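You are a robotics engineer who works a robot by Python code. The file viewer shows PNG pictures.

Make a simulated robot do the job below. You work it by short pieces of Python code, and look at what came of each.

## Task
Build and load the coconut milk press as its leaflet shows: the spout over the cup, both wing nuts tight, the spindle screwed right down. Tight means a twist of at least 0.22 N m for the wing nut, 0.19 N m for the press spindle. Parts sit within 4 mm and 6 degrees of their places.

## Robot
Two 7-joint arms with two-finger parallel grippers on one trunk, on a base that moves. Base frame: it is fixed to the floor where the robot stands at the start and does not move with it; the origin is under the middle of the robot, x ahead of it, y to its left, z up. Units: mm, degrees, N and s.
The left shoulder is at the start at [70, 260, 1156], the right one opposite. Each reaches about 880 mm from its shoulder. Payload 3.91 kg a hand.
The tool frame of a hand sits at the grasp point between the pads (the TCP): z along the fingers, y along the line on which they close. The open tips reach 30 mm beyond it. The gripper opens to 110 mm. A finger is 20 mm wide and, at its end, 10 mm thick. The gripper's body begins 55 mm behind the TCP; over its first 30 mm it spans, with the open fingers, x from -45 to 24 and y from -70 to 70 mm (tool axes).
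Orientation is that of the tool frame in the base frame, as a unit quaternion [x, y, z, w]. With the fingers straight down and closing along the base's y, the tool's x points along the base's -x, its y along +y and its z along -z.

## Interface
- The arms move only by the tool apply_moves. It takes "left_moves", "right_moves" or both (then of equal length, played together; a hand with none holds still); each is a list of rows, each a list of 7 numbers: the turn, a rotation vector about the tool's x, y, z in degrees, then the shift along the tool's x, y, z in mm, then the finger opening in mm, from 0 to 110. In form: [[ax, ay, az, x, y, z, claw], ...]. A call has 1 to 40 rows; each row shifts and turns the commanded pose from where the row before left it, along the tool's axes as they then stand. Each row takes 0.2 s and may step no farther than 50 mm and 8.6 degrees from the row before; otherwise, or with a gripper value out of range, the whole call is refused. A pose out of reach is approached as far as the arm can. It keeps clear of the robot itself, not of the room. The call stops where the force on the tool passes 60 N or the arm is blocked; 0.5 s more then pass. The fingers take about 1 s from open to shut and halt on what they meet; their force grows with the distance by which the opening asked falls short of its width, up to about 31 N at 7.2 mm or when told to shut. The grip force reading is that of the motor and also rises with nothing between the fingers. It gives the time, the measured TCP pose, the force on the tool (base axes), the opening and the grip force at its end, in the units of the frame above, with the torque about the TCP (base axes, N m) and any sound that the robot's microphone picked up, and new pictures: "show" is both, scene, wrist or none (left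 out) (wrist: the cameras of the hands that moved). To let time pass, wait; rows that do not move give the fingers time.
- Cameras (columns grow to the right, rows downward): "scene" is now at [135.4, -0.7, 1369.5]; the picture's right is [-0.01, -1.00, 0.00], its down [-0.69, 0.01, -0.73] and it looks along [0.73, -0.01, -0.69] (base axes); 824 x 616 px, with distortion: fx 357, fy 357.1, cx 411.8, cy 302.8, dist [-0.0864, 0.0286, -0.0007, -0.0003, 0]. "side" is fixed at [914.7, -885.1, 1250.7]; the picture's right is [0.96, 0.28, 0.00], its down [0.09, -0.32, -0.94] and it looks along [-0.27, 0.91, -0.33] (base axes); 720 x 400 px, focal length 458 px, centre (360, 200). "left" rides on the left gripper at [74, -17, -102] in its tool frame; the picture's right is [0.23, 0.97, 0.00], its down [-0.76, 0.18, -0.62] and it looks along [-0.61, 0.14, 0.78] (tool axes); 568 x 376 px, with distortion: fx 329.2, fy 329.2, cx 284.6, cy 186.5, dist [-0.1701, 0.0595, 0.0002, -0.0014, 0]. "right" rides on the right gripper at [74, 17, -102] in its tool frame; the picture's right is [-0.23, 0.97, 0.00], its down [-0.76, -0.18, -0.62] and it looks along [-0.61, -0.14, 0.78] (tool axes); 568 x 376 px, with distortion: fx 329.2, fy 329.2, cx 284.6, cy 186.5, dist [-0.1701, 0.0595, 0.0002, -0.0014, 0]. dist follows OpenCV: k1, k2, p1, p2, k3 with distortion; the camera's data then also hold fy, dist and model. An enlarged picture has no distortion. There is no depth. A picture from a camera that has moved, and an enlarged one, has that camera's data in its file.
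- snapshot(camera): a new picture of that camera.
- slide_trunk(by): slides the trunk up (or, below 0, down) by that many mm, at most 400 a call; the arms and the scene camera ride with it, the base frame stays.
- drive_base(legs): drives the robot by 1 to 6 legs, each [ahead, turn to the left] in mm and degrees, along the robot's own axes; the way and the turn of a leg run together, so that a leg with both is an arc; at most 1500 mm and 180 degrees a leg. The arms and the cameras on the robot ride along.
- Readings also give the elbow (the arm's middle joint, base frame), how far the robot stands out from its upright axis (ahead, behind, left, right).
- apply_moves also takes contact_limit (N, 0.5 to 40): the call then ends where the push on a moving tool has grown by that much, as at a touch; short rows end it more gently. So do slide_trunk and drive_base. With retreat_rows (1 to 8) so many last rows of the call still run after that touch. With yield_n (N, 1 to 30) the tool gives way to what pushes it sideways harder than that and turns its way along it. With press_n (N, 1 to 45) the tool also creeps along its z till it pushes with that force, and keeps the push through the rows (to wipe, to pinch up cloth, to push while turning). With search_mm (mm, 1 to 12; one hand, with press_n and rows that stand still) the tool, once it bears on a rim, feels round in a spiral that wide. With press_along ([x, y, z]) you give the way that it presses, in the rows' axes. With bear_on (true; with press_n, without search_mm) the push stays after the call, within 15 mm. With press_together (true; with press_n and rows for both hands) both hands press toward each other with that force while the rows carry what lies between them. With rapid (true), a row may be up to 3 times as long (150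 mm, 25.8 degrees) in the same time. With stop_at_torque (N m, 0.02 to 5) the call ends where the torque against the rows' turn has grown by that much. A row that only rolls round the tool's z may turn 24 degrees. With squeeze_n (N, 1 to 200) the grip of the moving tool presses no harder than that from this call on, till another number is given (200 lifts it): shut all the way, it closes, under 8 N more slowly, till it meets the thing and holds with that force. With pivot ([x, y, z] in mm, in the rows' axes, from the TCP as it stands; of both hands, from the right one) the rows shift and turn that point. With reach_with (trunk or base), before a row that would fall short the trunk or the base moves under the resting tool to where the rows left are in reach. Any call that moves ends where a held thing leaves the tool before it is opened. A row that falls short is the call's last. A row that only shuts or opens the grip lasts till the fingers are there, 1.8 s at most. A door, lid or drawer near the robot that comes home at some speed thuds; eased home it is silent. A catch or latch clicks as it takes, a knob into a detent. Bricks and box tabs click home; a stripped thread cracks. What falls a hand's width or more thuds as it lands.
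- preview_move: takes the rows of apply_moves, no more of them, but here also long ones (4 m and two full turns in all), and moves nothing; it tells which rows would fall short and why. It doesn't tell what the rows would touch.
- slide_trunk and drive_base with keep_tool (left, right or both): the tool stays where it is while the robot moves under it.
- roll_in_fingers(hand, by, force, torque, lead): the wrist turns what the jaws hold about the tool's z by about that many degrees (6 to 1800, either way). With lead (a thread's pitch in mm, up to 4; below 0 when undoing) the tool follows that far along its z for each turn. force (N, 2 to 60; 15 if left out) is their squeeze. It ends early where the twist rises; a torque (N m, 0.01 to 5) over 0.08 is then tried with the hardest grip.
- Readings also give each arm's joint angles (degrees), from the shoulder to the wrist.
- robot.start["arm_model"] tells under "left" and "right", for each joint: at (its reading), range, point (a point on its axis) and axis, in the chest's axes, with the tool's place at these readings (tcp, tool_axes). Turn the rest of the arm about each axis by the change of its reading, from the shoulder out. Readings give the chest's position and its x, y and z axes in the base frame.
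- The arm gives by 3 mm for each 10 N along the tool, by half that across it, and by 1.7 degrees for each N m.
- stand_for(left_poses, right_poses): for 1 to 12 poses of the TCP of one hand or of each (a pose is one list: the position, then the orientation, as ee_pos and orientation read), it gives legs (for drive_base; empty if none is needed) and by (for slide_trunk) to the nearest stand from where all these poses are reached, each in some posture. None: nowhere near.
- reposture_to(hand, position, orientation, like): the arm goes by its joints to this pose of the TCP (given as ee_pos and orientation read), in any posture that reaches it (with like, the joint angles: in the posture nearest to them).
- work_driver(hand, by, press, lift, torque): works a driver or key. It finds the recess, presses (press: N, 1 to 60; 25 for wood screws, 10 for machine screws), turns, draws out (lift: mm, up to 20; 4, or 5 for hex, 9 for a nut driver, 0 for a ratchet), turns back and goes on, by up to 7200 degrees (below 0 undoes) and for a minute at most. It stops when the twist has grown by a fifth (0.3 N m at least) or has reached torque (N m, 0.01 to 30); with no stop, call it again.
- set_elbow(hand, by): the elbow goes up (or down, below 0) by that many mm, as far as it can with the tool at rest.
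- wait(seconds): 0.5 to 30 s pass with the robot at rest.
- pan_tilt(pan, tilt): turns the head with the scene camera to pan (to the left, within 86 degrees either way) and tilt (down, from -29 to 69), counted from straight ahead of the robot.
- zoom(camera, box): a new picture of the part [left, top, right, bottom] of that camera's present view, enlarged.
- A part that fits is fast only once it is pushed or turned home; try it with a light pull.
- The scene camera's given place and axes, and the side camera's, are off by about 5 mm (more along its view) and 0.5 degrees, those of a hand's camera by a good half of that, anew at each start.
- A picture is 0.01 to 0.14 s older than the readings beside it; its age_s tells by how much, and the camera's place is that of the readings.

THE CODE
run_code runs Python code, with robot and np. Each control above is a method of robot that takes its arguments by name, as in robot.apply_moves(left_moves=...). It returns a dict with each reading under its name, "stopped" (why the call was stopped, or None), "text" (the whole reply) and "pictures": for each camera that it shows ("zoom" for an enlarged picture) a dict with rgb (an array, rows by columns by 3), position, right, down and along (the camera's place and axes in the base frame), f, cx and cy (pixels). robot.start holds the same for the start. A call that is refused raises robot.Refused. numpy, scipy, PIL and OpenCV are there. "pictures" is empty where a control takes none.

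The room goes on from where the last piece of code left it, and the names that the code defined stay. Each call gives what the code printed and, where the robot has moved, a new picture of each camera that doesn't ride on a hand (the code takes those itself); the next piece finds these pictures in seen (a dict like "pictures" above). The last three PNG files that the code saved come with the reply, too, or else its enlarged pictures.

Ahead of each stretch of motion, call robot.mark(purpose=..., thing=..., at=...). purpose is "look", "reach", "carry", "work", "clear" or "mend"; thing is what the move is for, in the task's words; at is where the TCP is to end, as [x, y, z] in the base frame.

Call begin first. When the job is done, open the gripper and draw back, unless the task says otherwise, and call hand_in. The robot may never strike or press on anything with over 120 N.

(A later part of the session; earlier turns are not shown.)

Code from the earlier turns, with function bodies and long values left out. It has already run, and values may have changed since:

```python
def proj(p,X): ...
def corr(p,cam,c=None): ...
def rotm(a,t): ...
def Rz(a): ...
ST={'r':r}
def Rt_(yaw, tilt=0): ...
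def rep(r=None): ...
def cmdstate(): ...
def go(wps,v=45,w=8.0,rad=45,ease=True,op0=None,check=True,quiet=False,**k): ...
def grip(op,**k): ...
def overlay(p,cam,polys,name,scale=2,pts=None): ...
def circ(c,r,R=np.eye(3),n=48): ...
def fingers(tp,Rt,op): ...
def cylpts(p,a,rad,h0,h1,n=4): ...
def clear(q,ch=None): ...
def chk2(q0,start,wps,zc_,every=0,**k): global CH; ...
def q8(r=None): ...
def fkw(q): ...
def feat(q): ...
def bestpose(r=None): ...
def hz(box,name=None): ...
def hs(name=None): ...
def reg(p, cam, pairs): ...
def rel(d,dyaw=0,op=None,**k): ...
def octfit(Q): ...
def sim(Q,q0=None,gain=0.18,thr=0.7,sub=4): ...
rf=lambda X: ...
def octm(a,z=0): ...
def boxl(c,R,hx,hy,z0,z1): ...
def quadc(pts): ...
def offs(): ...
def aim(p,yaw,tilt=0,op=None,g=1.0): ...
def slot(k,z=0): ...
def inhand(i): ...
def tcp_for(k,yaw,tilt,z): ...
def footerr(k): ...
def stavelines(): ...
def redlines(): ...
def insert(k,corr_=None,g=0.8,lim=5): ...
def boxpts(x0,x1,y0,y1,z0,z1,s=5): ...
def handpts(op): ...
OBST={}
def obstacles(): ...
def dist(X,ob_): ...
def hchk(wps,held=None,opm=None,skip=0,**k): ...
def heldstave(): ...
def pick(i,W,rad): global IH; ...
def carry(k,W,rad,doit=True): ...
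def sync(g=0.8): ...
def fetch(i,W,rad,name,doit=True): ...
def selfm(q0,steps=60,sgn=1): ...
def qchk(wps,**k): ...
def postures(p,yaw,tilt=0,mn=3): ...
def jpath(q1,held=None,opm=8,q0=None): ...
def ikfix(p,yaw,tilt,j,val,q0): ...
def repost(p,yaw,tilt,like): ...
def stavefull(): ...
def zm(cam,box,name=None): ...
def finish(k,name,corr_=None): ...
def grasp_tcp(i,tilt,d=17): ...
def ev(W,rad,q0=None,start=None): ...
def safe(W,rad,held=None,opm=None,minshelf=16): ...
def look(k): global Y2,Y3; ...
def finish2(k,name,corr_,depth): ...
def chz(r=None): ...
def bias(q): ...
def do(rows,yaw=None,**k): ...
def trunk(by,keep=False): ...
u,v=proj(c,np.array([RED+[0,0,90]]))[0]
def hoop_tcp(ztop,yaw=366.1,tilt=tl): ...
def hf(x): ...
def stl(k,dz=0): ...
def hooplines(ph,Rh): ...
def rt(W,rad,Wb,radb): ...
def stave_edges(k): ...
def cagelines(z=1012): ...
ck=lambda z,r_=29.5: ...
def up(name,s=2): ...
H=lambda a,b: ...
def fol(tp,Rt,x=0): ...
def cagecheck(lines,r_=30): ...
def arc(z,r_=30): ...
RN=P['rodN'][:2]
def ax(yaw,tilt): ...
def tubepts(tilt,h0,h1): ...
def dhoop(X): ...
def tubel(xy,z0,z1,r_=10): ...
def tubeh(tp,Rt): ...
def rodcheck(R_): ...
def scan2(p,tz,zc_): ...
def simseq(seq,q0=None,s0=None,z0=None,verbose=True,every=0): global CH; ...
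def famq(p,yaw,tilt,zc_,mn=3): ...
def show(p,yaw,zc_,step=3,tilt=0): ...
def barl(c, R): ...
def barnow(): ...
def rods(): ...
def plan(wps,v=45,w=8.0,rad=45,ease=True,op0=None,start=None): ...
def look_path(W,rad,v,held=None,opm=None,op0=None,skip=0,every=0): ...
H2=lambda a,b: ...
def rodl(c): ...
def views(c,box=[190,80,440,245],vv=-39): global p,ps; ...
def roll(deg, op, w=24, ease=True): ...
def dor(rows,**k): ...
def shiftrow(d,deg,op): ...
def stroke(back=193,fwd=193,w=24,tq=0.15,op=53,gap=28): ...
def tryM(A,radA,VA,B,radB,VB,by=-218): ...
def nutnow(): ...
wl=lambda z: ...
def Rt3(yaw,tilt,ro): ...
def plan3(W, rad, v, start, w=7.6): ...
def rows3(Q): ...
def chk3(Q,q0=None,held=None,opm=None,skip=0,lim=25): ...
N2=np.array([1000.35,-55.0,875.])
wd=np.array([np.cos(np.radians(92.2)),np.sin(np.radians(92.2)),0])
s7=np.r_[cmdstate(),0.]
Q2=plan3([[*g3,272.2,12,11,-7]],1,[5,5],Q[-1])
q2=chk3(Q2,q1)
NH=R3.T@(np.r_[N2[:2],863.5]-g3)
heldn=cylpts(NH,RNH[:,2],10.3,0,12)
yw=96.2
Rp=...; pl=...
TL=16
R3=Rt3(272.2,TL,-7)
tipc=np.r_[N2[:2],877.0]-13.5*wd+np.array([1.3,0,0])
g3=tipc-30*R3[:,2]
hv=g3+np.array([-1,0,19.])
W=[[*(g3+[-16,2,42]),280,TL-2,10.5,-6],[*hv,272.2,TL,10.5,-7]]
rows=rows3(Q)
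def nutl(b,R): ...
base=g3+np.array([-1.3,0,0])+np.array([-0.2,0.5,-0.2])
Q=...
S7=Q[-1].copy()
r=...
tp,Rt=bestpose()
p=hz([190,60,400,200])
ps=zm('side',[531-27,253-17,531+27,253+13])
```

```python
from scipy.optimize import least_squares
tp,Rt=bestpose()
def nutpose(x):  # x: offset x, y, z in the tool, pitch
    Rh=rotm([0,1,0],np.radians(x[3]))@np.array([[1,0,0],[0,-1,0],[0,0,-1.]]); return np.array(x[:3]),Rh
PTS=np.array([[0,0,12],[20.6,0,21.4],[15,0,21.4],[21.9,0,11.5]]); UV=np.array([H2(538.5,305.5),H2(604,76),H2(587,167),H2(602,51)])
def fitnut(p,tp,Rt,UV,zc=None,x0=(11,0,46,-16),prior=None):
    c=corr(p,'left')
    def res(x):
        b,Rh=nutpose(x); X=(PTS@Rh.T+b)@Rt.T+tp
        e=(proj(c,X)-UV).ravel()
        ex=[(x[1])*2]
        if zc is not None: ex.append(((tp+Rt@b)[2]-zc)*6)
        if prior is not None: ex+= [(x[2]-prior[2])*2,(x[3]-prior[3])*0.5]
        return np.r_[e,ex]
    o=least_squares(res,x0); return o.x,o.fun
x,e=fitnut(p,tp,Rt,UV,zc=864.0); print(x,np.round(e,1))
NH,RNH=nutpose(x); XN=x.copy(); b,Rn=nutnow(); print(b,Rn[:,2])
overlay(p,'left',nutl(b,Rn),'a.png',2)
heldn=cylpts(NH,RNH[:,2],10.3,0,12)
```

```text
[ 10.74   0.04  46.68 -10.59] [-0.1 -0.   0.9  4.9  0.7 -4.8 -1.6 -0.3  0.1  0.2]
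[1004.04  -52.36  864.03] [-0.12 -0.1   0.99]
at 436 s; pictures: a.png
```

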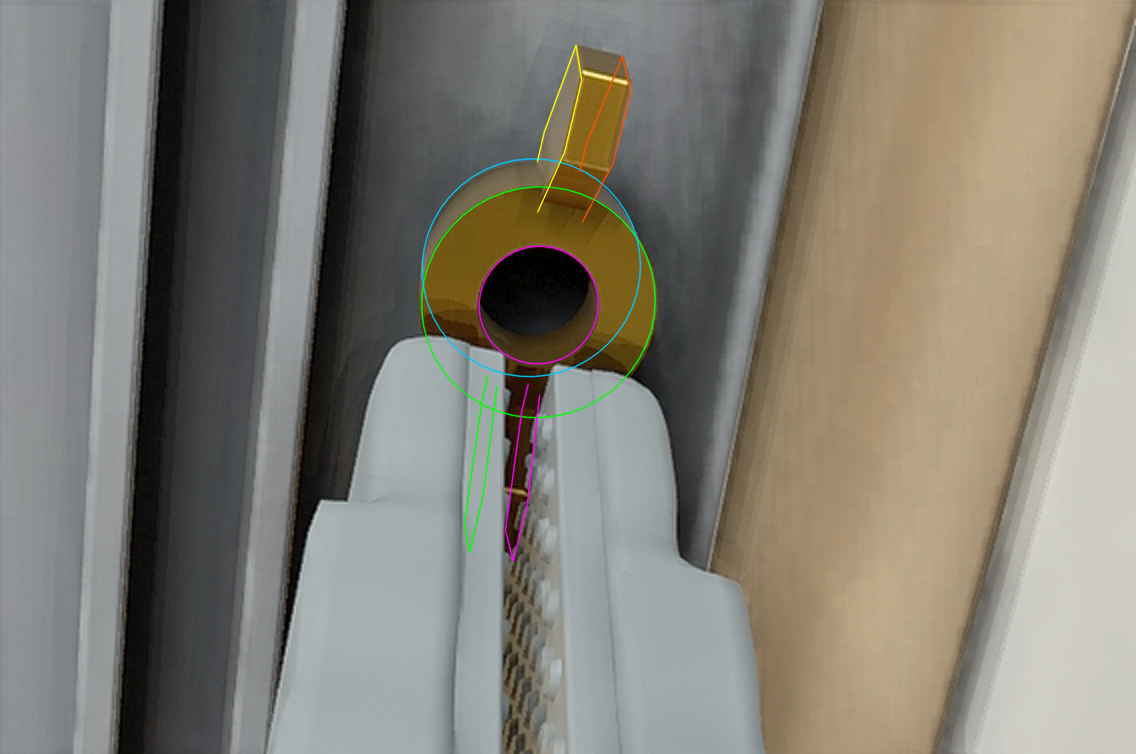

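```python
c=corr(p,'left')
for pitch in (-10,-13,-16,-19):
    def res(y):
        b,Rh=nutpose([y[0],y[1],y[2],pitch]); X=(np.array([[0,0,12.]])@Rh.T+b)@Rt.T+tp
        return np.r_[(proj(c,X)-UV[:1]).ravel(),((tp+Rt@b)[2]-864.0)*6]
    y=least_squares(res,[11,0,46]).x; b,Rh=nutpose([*y,pitch]); bw=tp+Rt@b; Rw=Rt@Rh
    o=(proj(c,circ(bw,10.4,Rw))+.5)*2-.5; i_=(proj(c,circ(bw,5.3,Rw))+.5)*2-.5; it=(proj(c,circ(bw+12*Rw[:,2],5.3,Rw))+.5)*2-.5
    w=(proj(c,np.array([bw+Rw@a for a in ([20.8,0,21.4],[14,0,21.4],[21.9,0,11.5])]))+.5)*2-.5
    print(pitch,np.round(y,2),'base top row %.1f (162)'%o[:,1].min(),'bore bottom row %.1f (335)'%i_[:,1].max(),'top bore %.1f-%.1f'%(it[:,1].min(),it[:,1].max()),np.round(w[:,1]),'(76,167,51)')
```

```text
-10 [10.85  0.08 46.75] base top row 157.3 (162) bore bottom row 323.7 (335) top bore 245.9-363.1 [ 85. 172.  51.] (76,167,51)
-13 [10.25  0.07 46.58] base top row 163.0 (162) bore bottom row 330.7 (335) top bore 245.2-363.9 [ 76. 164.  49.] (76,167,51)
-16 [ 9.65  0.07 46.4 ] base top row 169.1 (162) bore bottom row 337.7 (335) top bore 244.7-364.7 [ 69. 156.  49.] (76,167,51)
-19 [ 9.05  0.07 46.23] base top row 175.5 (162) bore bottom row 344.6 (335) top bore 244.3-365.2 [ 62. 149.  49.] (76,167,51)
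at 436 s; pictures: none, as the robot has not moved
```

```python
XN=np.array([10.15,0.07,46.55,-13.5]); NH,RNH=nutpose(XN); heldn=cylpts(NH,RNH[:,2],10.3,0,12)
yw=96.2; tl=15.5; Rp=Rt_(yw,tl); pl=np.r_[RN[0]-1.5,RN[1],1110]-Rp@NH; print(pl)
S7[5]=0; S7[:3]=ST['cmd'][0]
for m1,y1,m2,y2,m3 in [((895,0,965),180,(825,175,1060),100,(835,250,1145)),((895,0,965),180,(815,190,1065),98,(835,255,1152)),((900,0,965),190,(830,150,1070),110,(845,235,1150))]:
    W3=[[*(S7[:3]+[-1,0,32]),272.2,TL,0,-7],[*m1,y1,16,0,0],[*m2,y2,20,0,0],[*m3,yw,19,0,0],[pl[0]-14,pl[1]+3,pl[2]+3,yw,tl+.5,0,0],[*pl,yw,tl,0,0]]
    Q3=plan3(W3,[10,50,50,30,8],[7,14,30,30,22,12,7],S7); print(m1,m2,m3); q3=chk3(Q3,held=heldn,opm=3,skip=15); print('    ',{k:int(x) for k,x in clear(q3).items()}, robot.preview_move(left_moves=rows3(Q3))['text'])
```

```text
[ 902.94  236.5  1152.14]
(895, 0, 965) (825, 175, 1060) (835, 250, 1145)
n 34 err 0.1 {'shelf': 35, 'bracket': 37, 'leaflet': 54, 'wall': 37} marg 1 [11, 133, -86, 48, -15, 91, -125] {'bar': 19.2, 'rodN': 24.3, 'hwall': 23.0, 'held-rack': 21.9, 'held-rodN': 10.0}
     {'shelf': 35, 'bracket': 37, 'leaflet': 54, 'wall': 83} every row is in reach
(895, 0, 965) (815, 190, 1065) (835, 255, 1152)
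n 35 err 0.1 {'shelf': 34, 'bracket': 36, 'leaflet': 54, 'wall': 37} marg 0 [11, 133, -86, 48, -15, 92, -126] {'bar': 22.6, 'rodN': 24.3, 'hwall': 22.3, 'held-rack': 21.7, 'held-rodN': 10.0}
     {'shelf': 34, 'bracket': 36, 'leaflet': 54, 'wall': 83} every row is in reach
(900, 0, 965) (830, 150, 1070) (845, 235, 1150)
n 33 err 0.1 {'shelf': 32, 'bracket': 34, 'leaflet': 55, 'wall': 37} marg 0 [11, 133, -85, 48, -18, 92, -128] {'rodN': 24.3, 'hwall': 22.6, 'held-rack': 21.9, 'held-rodN': 10.0}
     {'shelf': 32, 'bracket': 34, 'leaflet': 55, 'wall': 83} every row is in reach
at 436 s; pictures: scene, side
```

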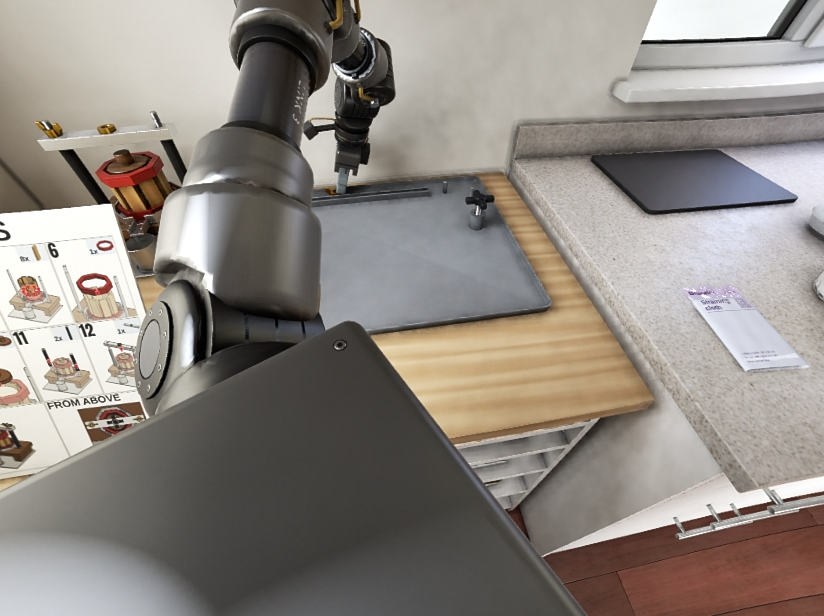

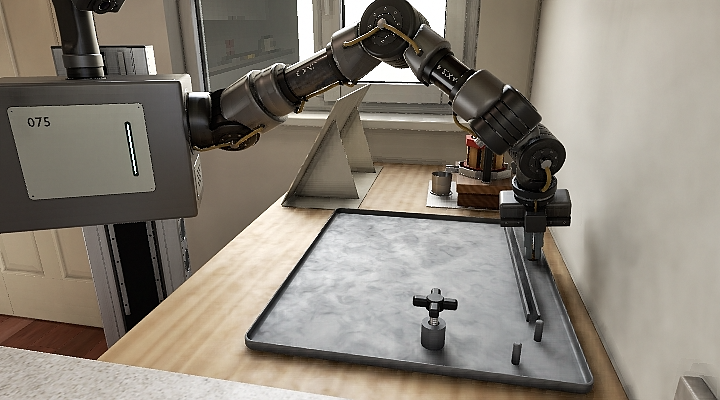

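```python
robot.mark(purpose='carry',thing='second wing nut',at=[float(x) for x in pl-[0,0,11]])
Q=plan3([[*(S7[:3]+[-0.5,0,14]),272.2,TL,0,-7]],1,[5,7],S7)
r=do(rows3(Q),yaw=272.2); rep(); S7=Q[-1].copy()
b,Rn=nutnow(); print(b)
p=hz([190,60,400,200]); p['rgb']=np.clip((p['rgb']/255.)**0.7*255,0,255).astype(np.uint8)
overlay(p,'left',nutl(b,Rn),'a.png',2)
```

```text
stop: None | tcp [998.9 -77.6 921.4] yaw 270.65 tilt 16.20 roll 6.97 open 3.0 grip 30.5 F [-0.8, 0.0, -0.5] M [0.01, 0.0, -0.03]
   q [-42.0, 134.5, -21.3, 72.0, -42.1, 38.4, 72.9] elbow [736.5, -90.2, 1268.4] chest z 1097.4 t 437.2
   >> left joints allow a turn about the tool's z of: [270.0, -120.0]
[1004.13  -54.35  878.94]
at 437 s; pictures: scene, side, a.png
```

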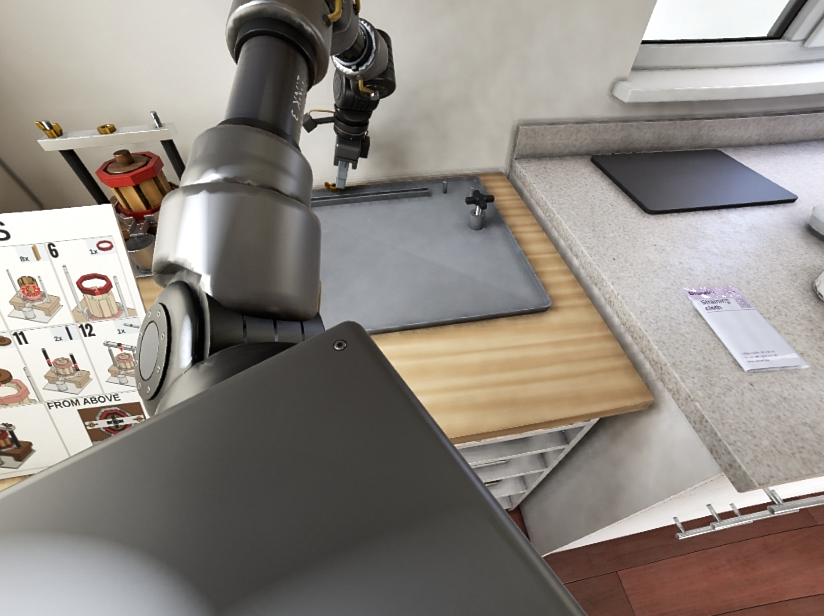

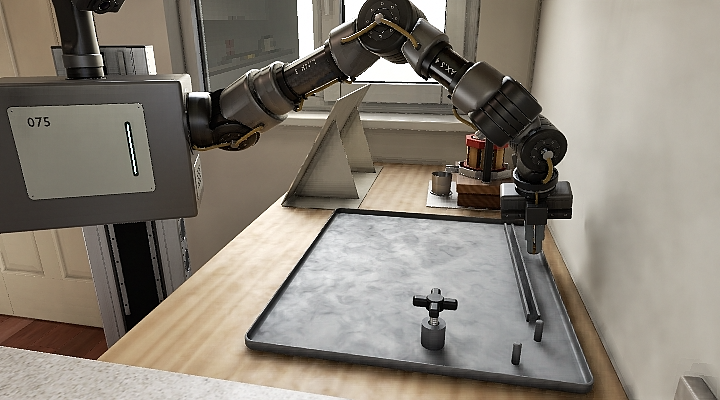

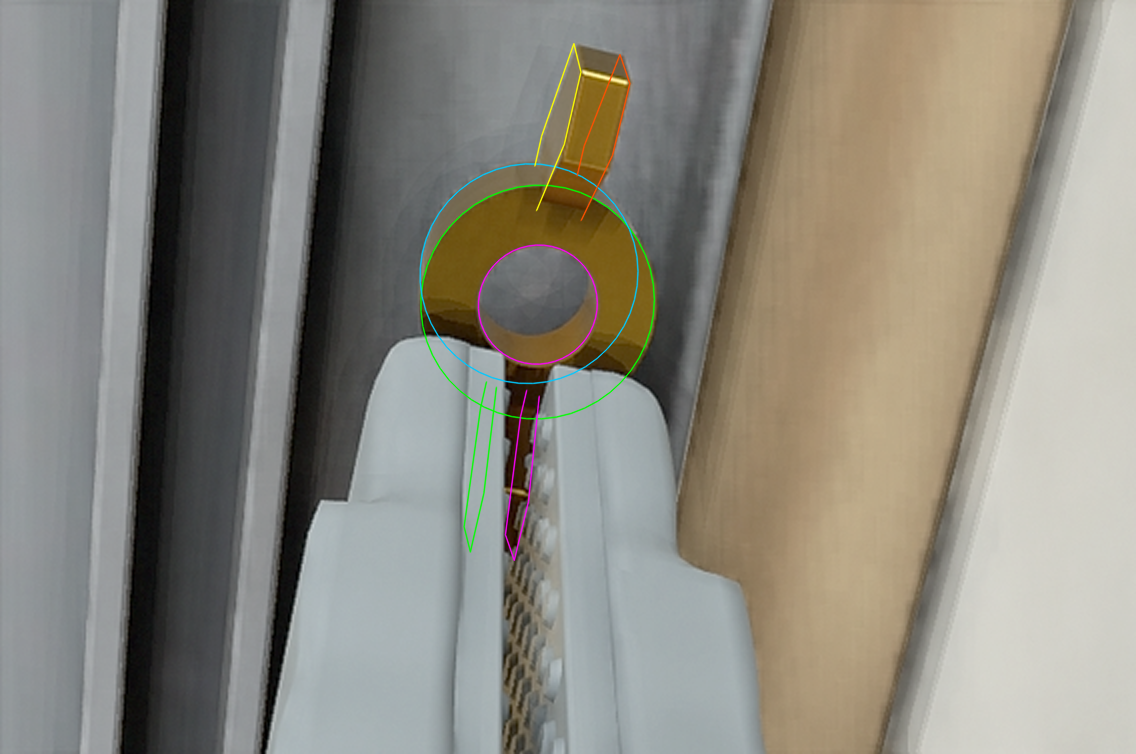

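```python
W3=[[*(S7[:3]+[-3,0,20]),272.2,TL,0,-7],[900,0,968,190,16,0,0],[835,155,1075,110,20,0,0],[848,240,1151,yw,19,0,0],[pl[0]-14,pl[1]+3,pl[2]+3,yw,tl+.5,0,0],[*pl,yw,tl,0,0]]
Q3=plan3(W3,[8,50,50,30,8],[9,15,30,30,22,12,7],S7); q3=chk3(Q3,held=heldn,opm=3,skip=5)
rows=rows3(Q3); t=robot.preview_move(left_moves=rows)['text']; print(t)
if 'every row' in t:
    r=do(rows,yaw=yw); rep(); S7=Q3[-1].copy()
    print(bestpose()[0],pl,{k:int(x) for k,x in clear(r['left_joint angles']).items()})
    b,Rn=nutnow(); print(b,Rn[:,2])
    p=hz([190,40,400,200]); p['rgb']=np.clip((p['rgb']/255.)**0.7*255,0,255).astype(np.uint8)
    overlay(p,'left',nutl(b,Rn)+rodl(RN),'a.png',2)
    ps=zm('side',[u-11,v-38,u+21,v-20]); overlay(ps,'side',nutl(b+[2.1,0,0],Rn)+rodl(RN+[0.4,0]),'b.png',2)
```

```text
n 31 err 0.1 {'shelf': 34, 'bracket': 36, 'leaflet': 54, 'wall': 39} marg 0 [11, 133, -86, 48, -16, 92, -126] {'rodN': 24.3, 'hwall': 20.9, 'held-rack': 22.5, 'held-rodN': 10.0}
every row is in reach
stop: None | tcp [ 900.6  237.2 1152.4] yaw 96.34 tilt 15.64 roll -0.28 open 3.0 grip 31.0 F [-0.2, -0.8, -0.6] M [0.01, -0.03, 0.02]
   q [11.3, 133.7, -85.5, 48.6, -18.3, 91.0, -128.3] elbow [632.2, 125.9, 1331.2] chest z 1096.7 t 443.8
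   >> left joints allow a turn about the tool's z of: [100.0, -280.0]
[ 900.51  237.47 1152.08] [ 902.94  236.5  1152.14] {'shelf': 33, 'bracket': 36, 'leaflet': 55, 'wall': 86}
[ 903.15  215.29 1109.99] [-0.01  0.04  1.  ]
at 444 s; pictures: scene, side, a.png, b.png
```

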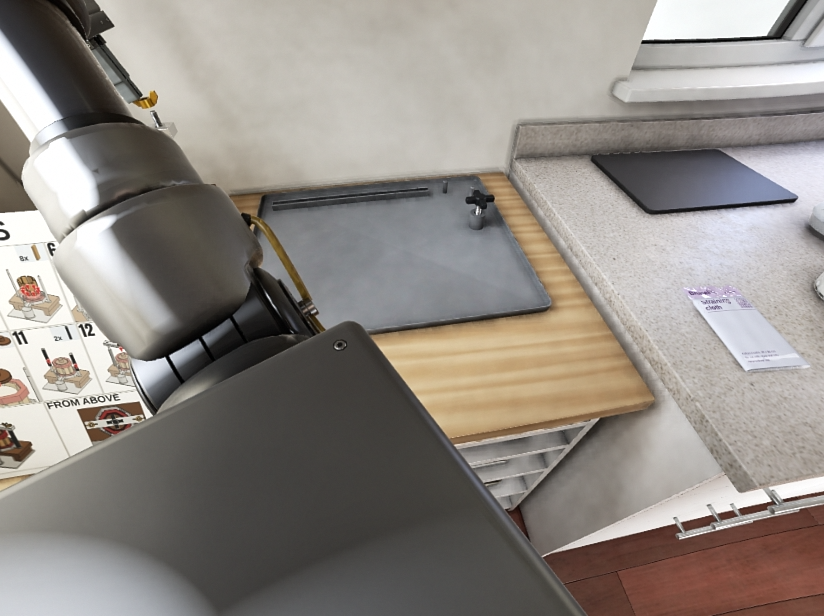

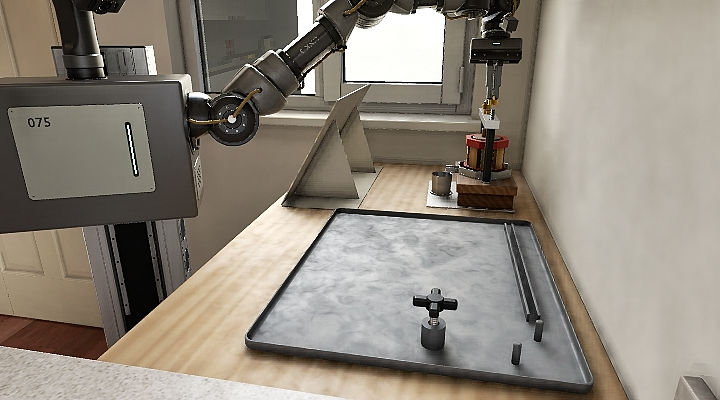

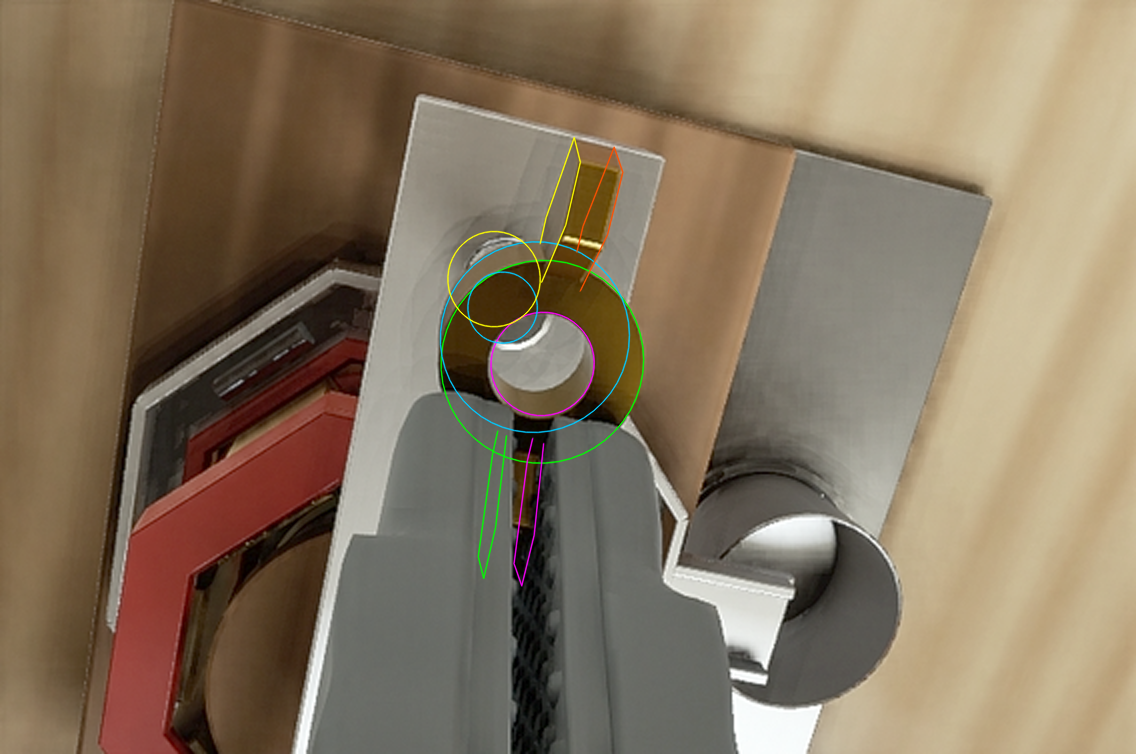

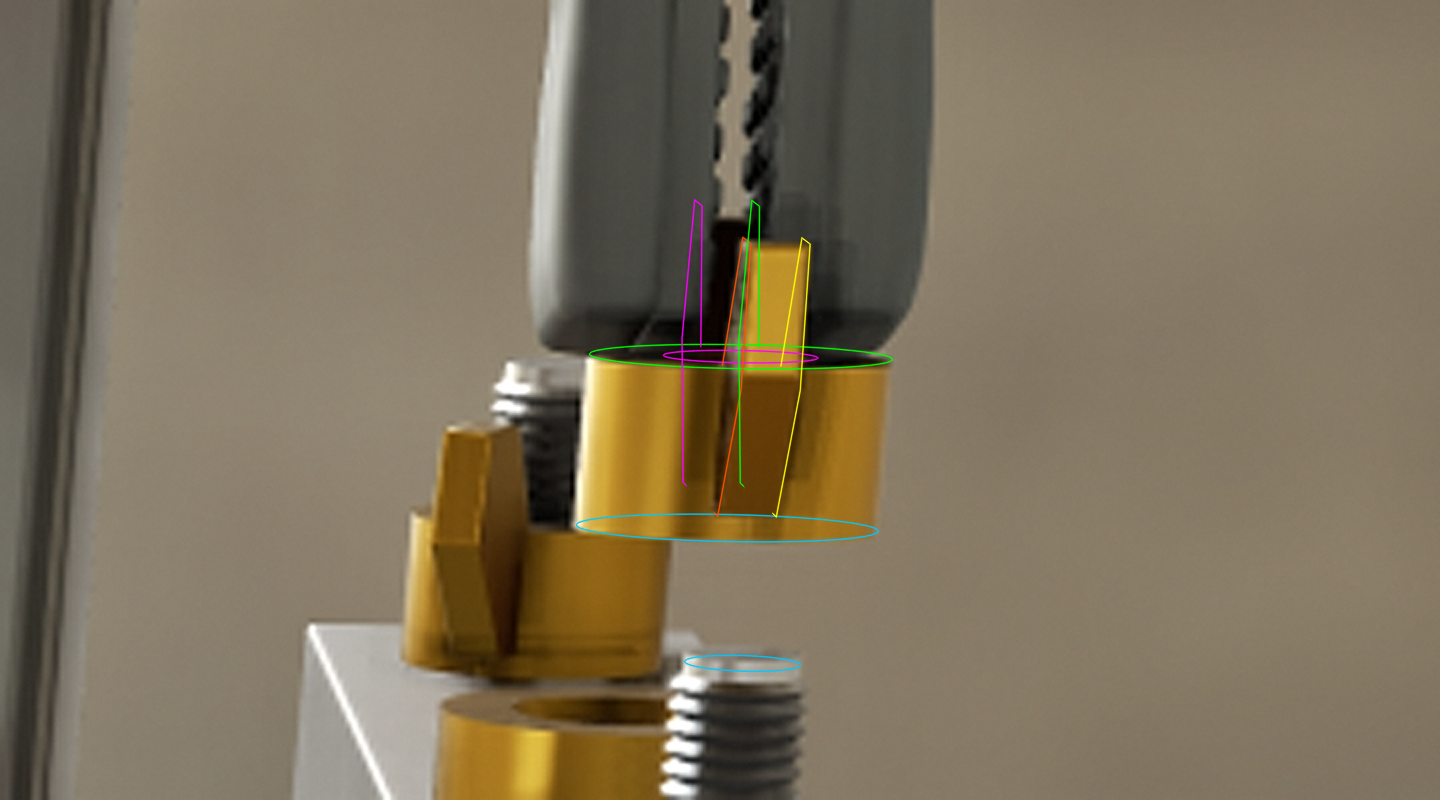

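```python
s=cmdstate(); print(s)
W=[rel([2.3,-0.9,-5]),rel([2.3,-0.9,-18])]
r=go(W,v=2.4,rad=2,ease=False,contact_limit=2.2)
b,Rn=nutnow(); print(b)
p=hz([190,40,400,200]); p['rgb']=np.clip((p['rgb']/255.)**0.7*255,0,255).astype(np.uint8)
overlay(p,'left',nutl(b,Rn)+rodl(RN),'a.png',2)
ps=zm('side',[u-11,v-34,u+21,v-16]); overlay(ps,'side',nutl(b+[2.1,0,0],Rn)+rodl(RN+[0.4,0]),'b.png',2)
```

```text
[ 902.94  236.5  1152.14   96.2    15.5     0.  ]
stop: stopped in row 8 (left hand): the force on the tool changed by as much as was asked; the commanded pose now lies on the row's line, as far along as the tool got | tcp [ 902.9  235.7 1139.2] yaw 96.51 tilt 15.73 roll -0.33 open 3.0 grip 31.5 F [2.3, -0.6, -1.4] M [0.05, -0.06, 0.02]
   q [11.7, 133.6, -85.2, 50.5, -18.4, 88.8, -128.1] elbow [632.5, 127.5, 1332.0] chest z 1096.7 t 445.8
   >> left joints allow a turn about the tool's z of: [110.0, -280.0]
   >> stopped in row 8 (left hand): the force on the tool changed by as much as was asked; the commanded pose now lies on the row's line, as far along as the tool got
   meas-cmd [-2.34  0.1   0.  ] [-0.19, -0.35, 0.31] right [156.4, -519.9, 1146.8]
[ 905.15  213.77 1098.34]
at 446 s; pictures: scene, side, a.png, b.png
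```

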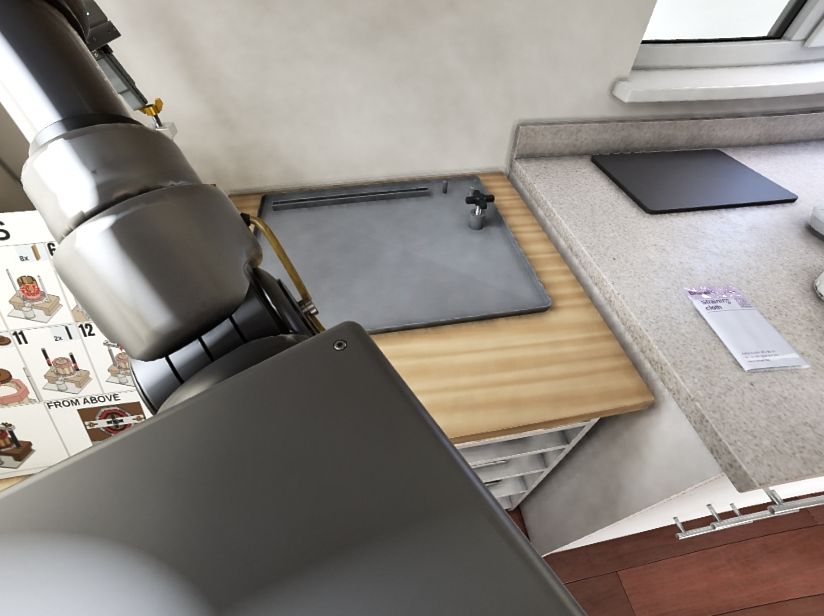

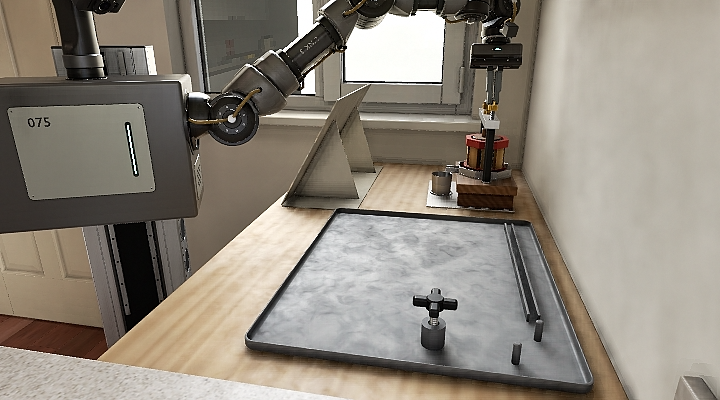

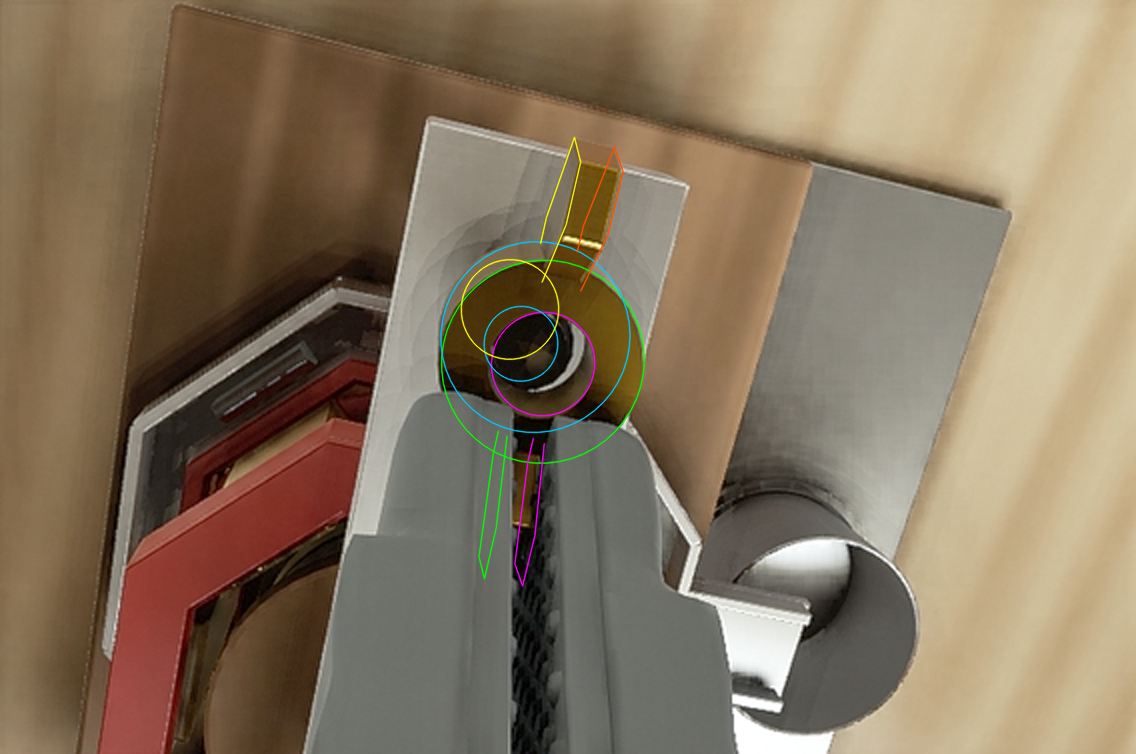

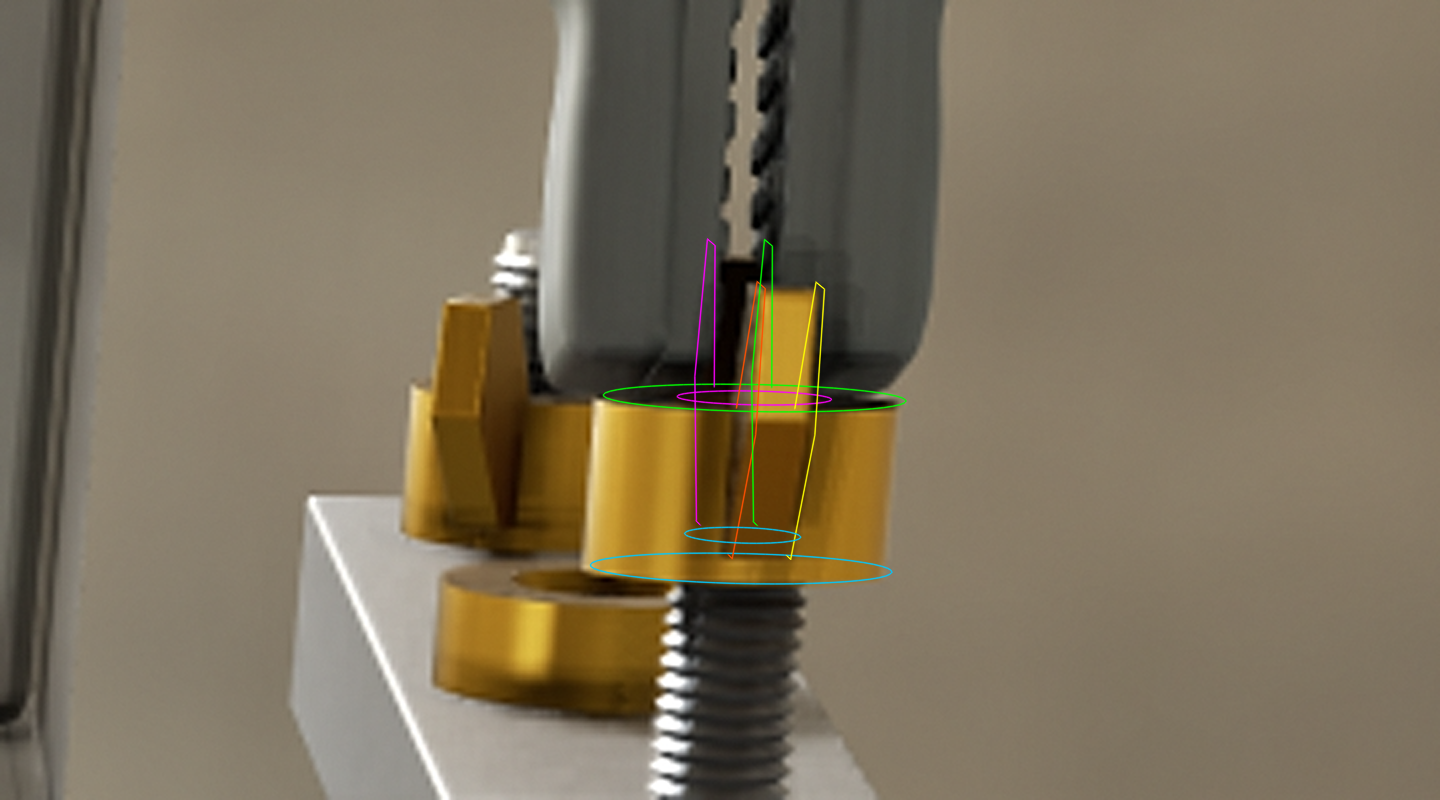

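```python
robot.mark(purpose='work',thing='second wing nut',at=[float(RN[0]),float(RN[1]),1118.])
r=grip(28)
b=np.r_[RN[:2],1083]
p=hz([190,40,400,200]); p['rgb']=np.clip((p['rgb']/255.)**0.7*255,0,255).astype(np.uint8)
overlay(p,'left',nutl(b,Rz(96.4))+rodl(RN),'a.png',2)
ps=zm('side',[u-11,v-30,u+21,v-12]); overlay(ps,'side',nutl(b+[0.4,0,0],Rz(96.4))+rodl(RN+[0.4,0]),'b.png',2)
```

```text
stop: None | tcp [ 902.7  235.7 1139.7] yaw 96.51 tilt 15.73 roll -0.33 open 28.1 grip 0.0 F [-0.5, 0.4, 0.3] M [0.01, 0.0, 0.03]
   q [11.8, 133.7, -85.1, 50.8, -18.4, 88.7, -128.1] elbow [627.5, 126.7, 1333.2] chest z 1096.7 t 447.0
   >> left joints allow a turn about the tool's z of: [110.0, -280.0]
at 447 s; pictures: scene, side, a.png, b.png
```

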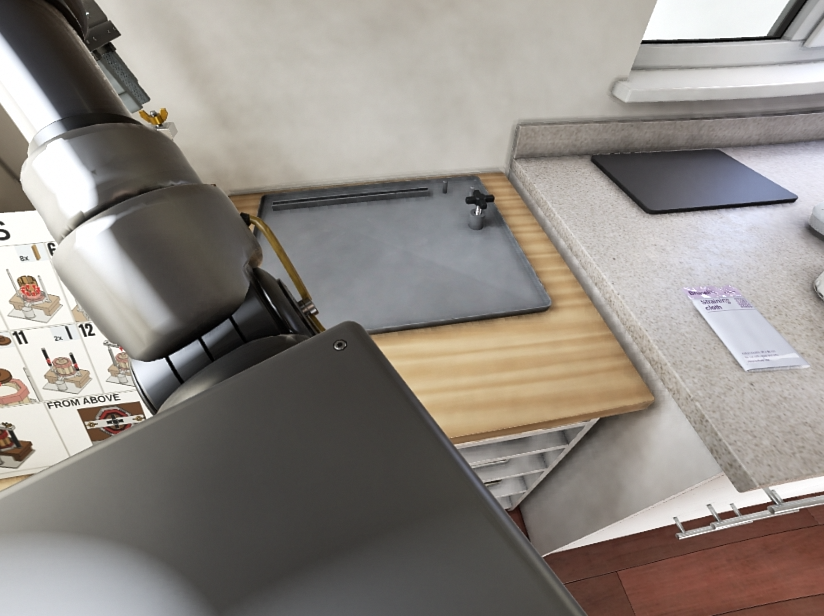

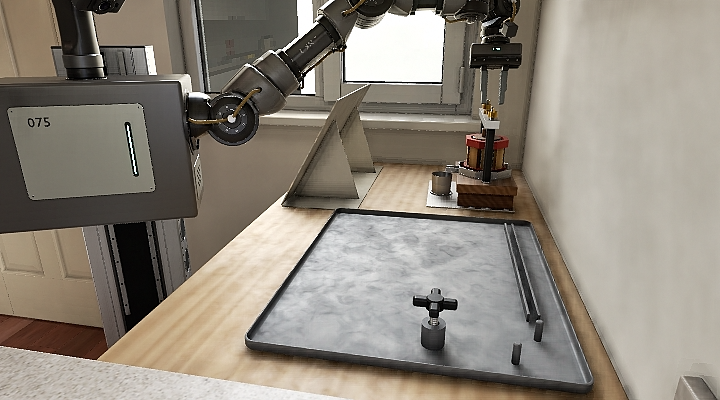

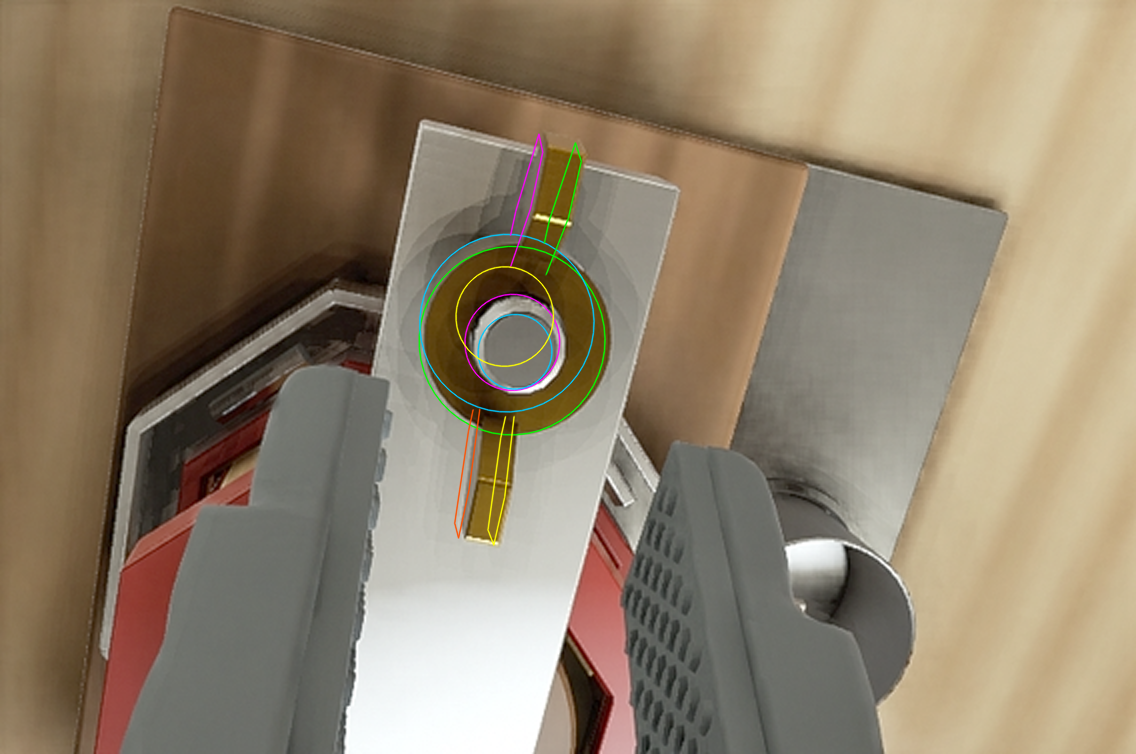

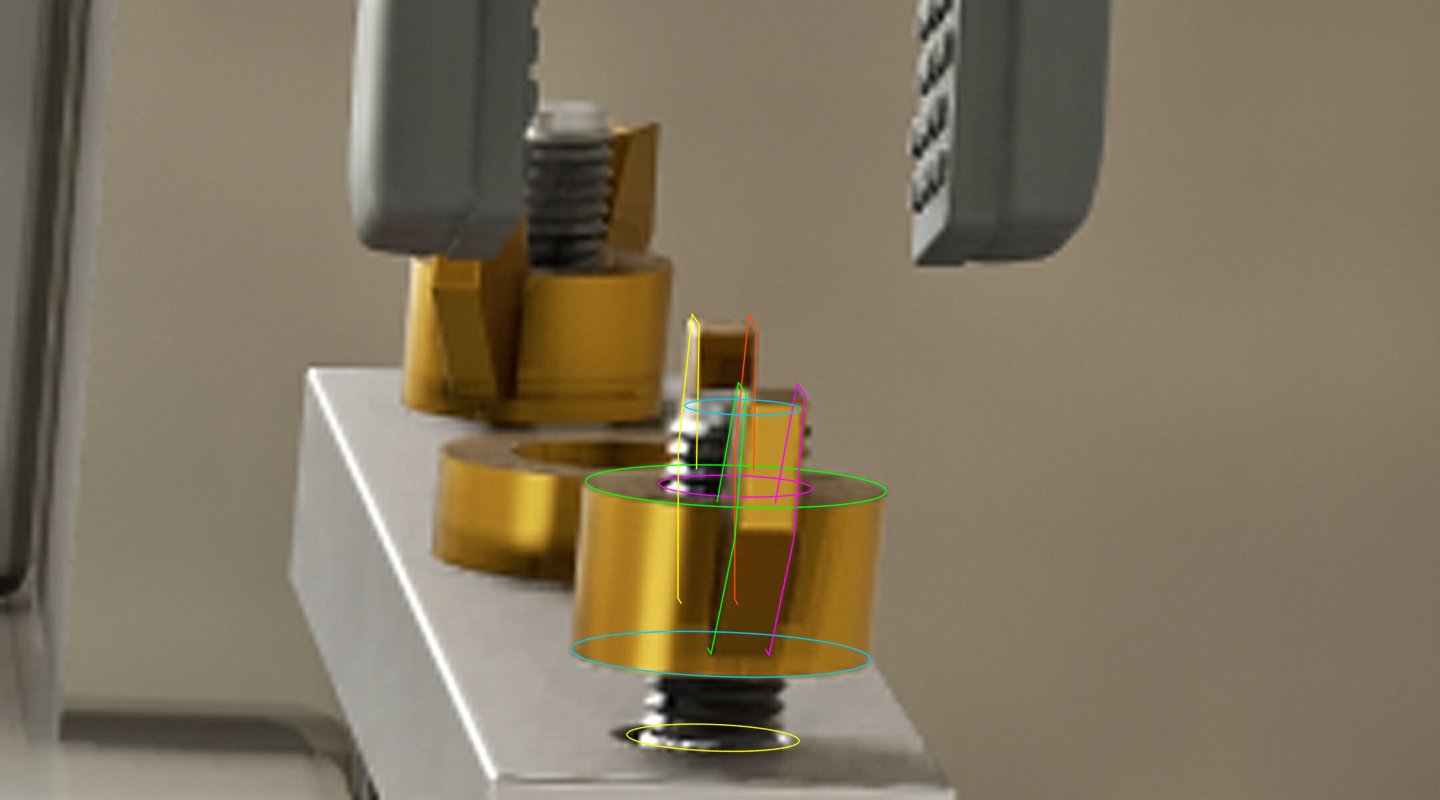

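```python
OBST['nutN']=('cyl',np.r_[RN[:2],1083.],22,1104.4)
cN=np.array([RN[0]+0.9,RN[1]-0.3,1114.5]); print(offs())
W=[[cN[0]-1,cN[1]+14,1121,98,10,50],[*cN,112,0,53]]
q,s_=look_path(W,[6],[6,6,5],op0=40,every=1)
simseq([('go',[[*cN,420.5,0,53]],1),('go',[[*cN,130,0,53]],1),('go',[[*cN,323,0,53]],1),('go',[[*cN,130,0,53]],1),('go',[[*cN,15,0,53]],1)],q0=q,s0=s_);
```

```text
[-3.13 -0.55  0.79]
go {'n': 7, 'err': 0.0, 'shelf': 30, 'leaf': 56, 'wall': 78, 'low': 1056, 'marg': 9, 'end': [0, 138, -79, 63, -28, 73, -117], 'z': 1098}
      0 [  10  133  -85   51  -18   87 -128] {'shelf': 39, 'bracket': 37, 'leaflet': 56, 'wall': 80}
      1 [   9  134  -84   53  -19   85 -127] {'shelf': 39, 'bracket': 35, 'leaflet': 57, 'wall': 80}
      2 [   9  135  -84   55  -19   83 -127] {'shelf': 40, 'bracket': 35, 'leaflet': 59, 'wall': 80}
      3 [   7  135  -83   58  -20   80 -125] {'shelf': 41, 'bracket': 35, 'leaflet': 63, 'wall': 81}
      4 [   5  136  -82   60  -23   77 -123] {'shelf': 38, 'bracket': 32, 'leaflet': 67, 'wall': 81}
      5 [   3  137  -80   62  -25   75 -120] {'shelf': 38, 'bracket': 30, 'leaflet': 71, 'wall': 80}
      6 [   0  138  -79   63  -28   73 -117] {'shelf': 39, 'bracket': 33, 'leaflet': 76, 'wall': 78}
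   hand: {'bar': 9.7, 'nutN': 0.0, 'rodN': 15.1}
7 rows: every row is in reach
go {'n': 40, 'err': 0.0, 'shelf': 29, 'leaf': 64, 'wall': 78, 'low': 1053, 'marg': 0, 'end': [-9, 126, -68, 37, -84, 81, 139], 'z': 1098}
go {'n': 38, 'err': 0.0, 'shelf': 29, 'leaf': 64, 'wall': 78, 'low': 1053, 'marg': 1, 'end': [-4, 136, -101, 60, 43, 73, -47], 'z': 1098}
go {'n': 26, 'err': 0.0, 'shelf': 31, 'leaf': 73, 'wall': 78, 'low': 1058, 'marg': 8, 'end': [1, 136, -75, 60, -42, 73, 83], 'z': 1098}
go {'n': 26, 'err': 0.0, 'shelf': 31, 'leaf': 73, 'wall': 78, 'low': 1058, 'marg': 8, 'end': [-4, 136, -100, 60, 42, 73, -47], 'z': 1098}
go {'n': 16, 'err': 0.0, 'shelf': 45, 'leaf': 56, 'wall': 79, 'low': 1054, 'marg': 8, 'end': [-1, 129, -108, 45, 75, 74, -132], 'z': 1098}
at 447 s; pictures: scene, side
```

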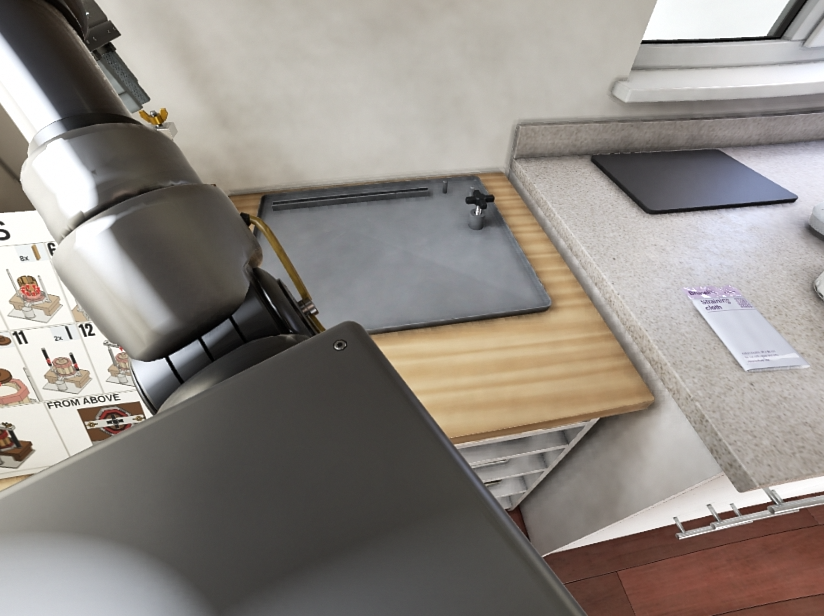

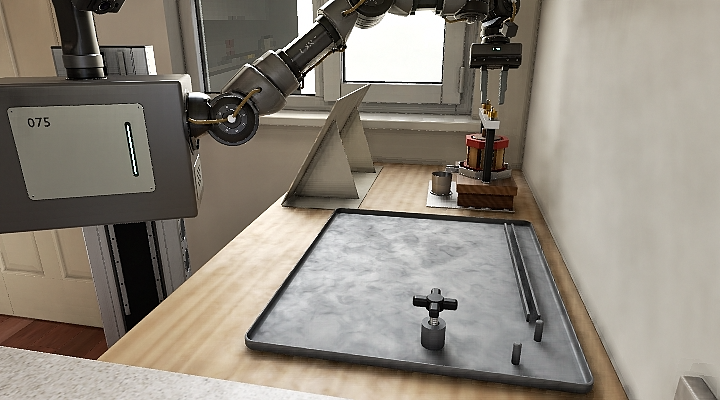

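```python
simseq([('go',[[*cN,240.5,0,53]],1),('go',[[*cN,110,0,53]],1),('go',[[*cN,303,0,53]],1),('go',[[*cN,110,0,53]],1),('go',[[*cN,303,0,53]],1),('go',[[*cN,15,0,53]],1)],q0=q,s0=s_);
r=go(W,v=[6,6,5],rad=[6],op0=40,contact_limit=5)
print({k:int(x) for k,x in clear(r['left_joint angles']).items()})
def viewsN(zb=None):
    global p,ps
    tp,Rt=bestpose()
    p=hz([190,80,440,245]); p['rgb']=np.clip((p['rgb']/255.)**0.7*255,0,255).astype(np.uint8)
    ax_=lambda z:circ(tp+Rt[:,2]*(tp[2]-z),4,Rt)
    overlay(p,'left',[ax_(1101.)]+rodl(RN),'a.png',2)
    ps=zm('side',[u-11,v-30,u+21,v-12]); overlay(ps,'side',[circ(np.r_[RN[0]+.4,RN[1],1077],10.4,np.eye(3))]+rodl(RN+[0.4,0])[:1]+[ax_(1101.)+[2.1,0,0]],'b.png',2)
viewsN()
```

```text
go {'n': 18, 'err': 0.0, 'shelf': 29, 'leaf': 64, 'wall': 78, 'low': 1055, 'marg': 9, 'end': [-3, 129, -66, 46, -73, 74, -27], 'z': 1098}
go {'n': 18, 'err': 0.0, 'shelf': 29, 'leaf': 65, 'wall': 78, 'low': 1055, 'marg': 8, 'end': [0, 138, -81, 64, -20, 73, -113], 'z': 1098}
go {'n': 26, 'err': 0.0, 'shelf': 29, 'leaf': 64, 'wall': 78, 'low': 1054, 'marg': 6, 'end': [-4, 128, -66, 43, -77, 75, 31], 'z': 1098}
go {'n': 26, 'err': 0.0, 'shelf': 29, 'leaf': 64, 'wall': 78, 'low': 1055, 'marg': 8, 'end': [-2, 139, -89, 65, 4, 73, -95], 'z': 1098}
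go {'n': 26, 'err': 0.0, 'shelf': 29, 'leaf': 64, 'wall': 78, 'low': 1055, 'marg': 8, 'end': [-2, 130, -67, 46, -73, 74, 36], 'z': 1098}
go {'n': 38, 'err': 0.0, 'shelf': 29, 'leaf': 65, 'wall': 78, 'low': 1055, 'marg': 8, 'end': [-4, 133, -105, 54, 59, 73, -148], 'z': 1098}
stop: None | tcp [ 904.1  213.7 1115.5] yaw 112.18 tilt 0.03 roll -0.57 open 53.3 grip 0.1 F [-0.4, 0.1, -0.2] M [0.02, -0.02, 0.03]
   q [0.9, 138.4, -79.1, 64.5, -27.2, 72.2, -116.3] elbow [636.4, 71.9, 1357.7] chest z 1096.7 t 449.1
   >> left joints allow a turn about the tool's z of: [140.0, -340.0]
   meas-cmd [-3.57 -0.4   1.  ] [0.19, -0.54, 0.17] right [156.1, -519.7, 1146.9]
{'shelf': 37, 'bracket': 31, 'leaflet': 76, 'wall': 82}
at 449 s; pictures: scene, side, a.png, b.png
```

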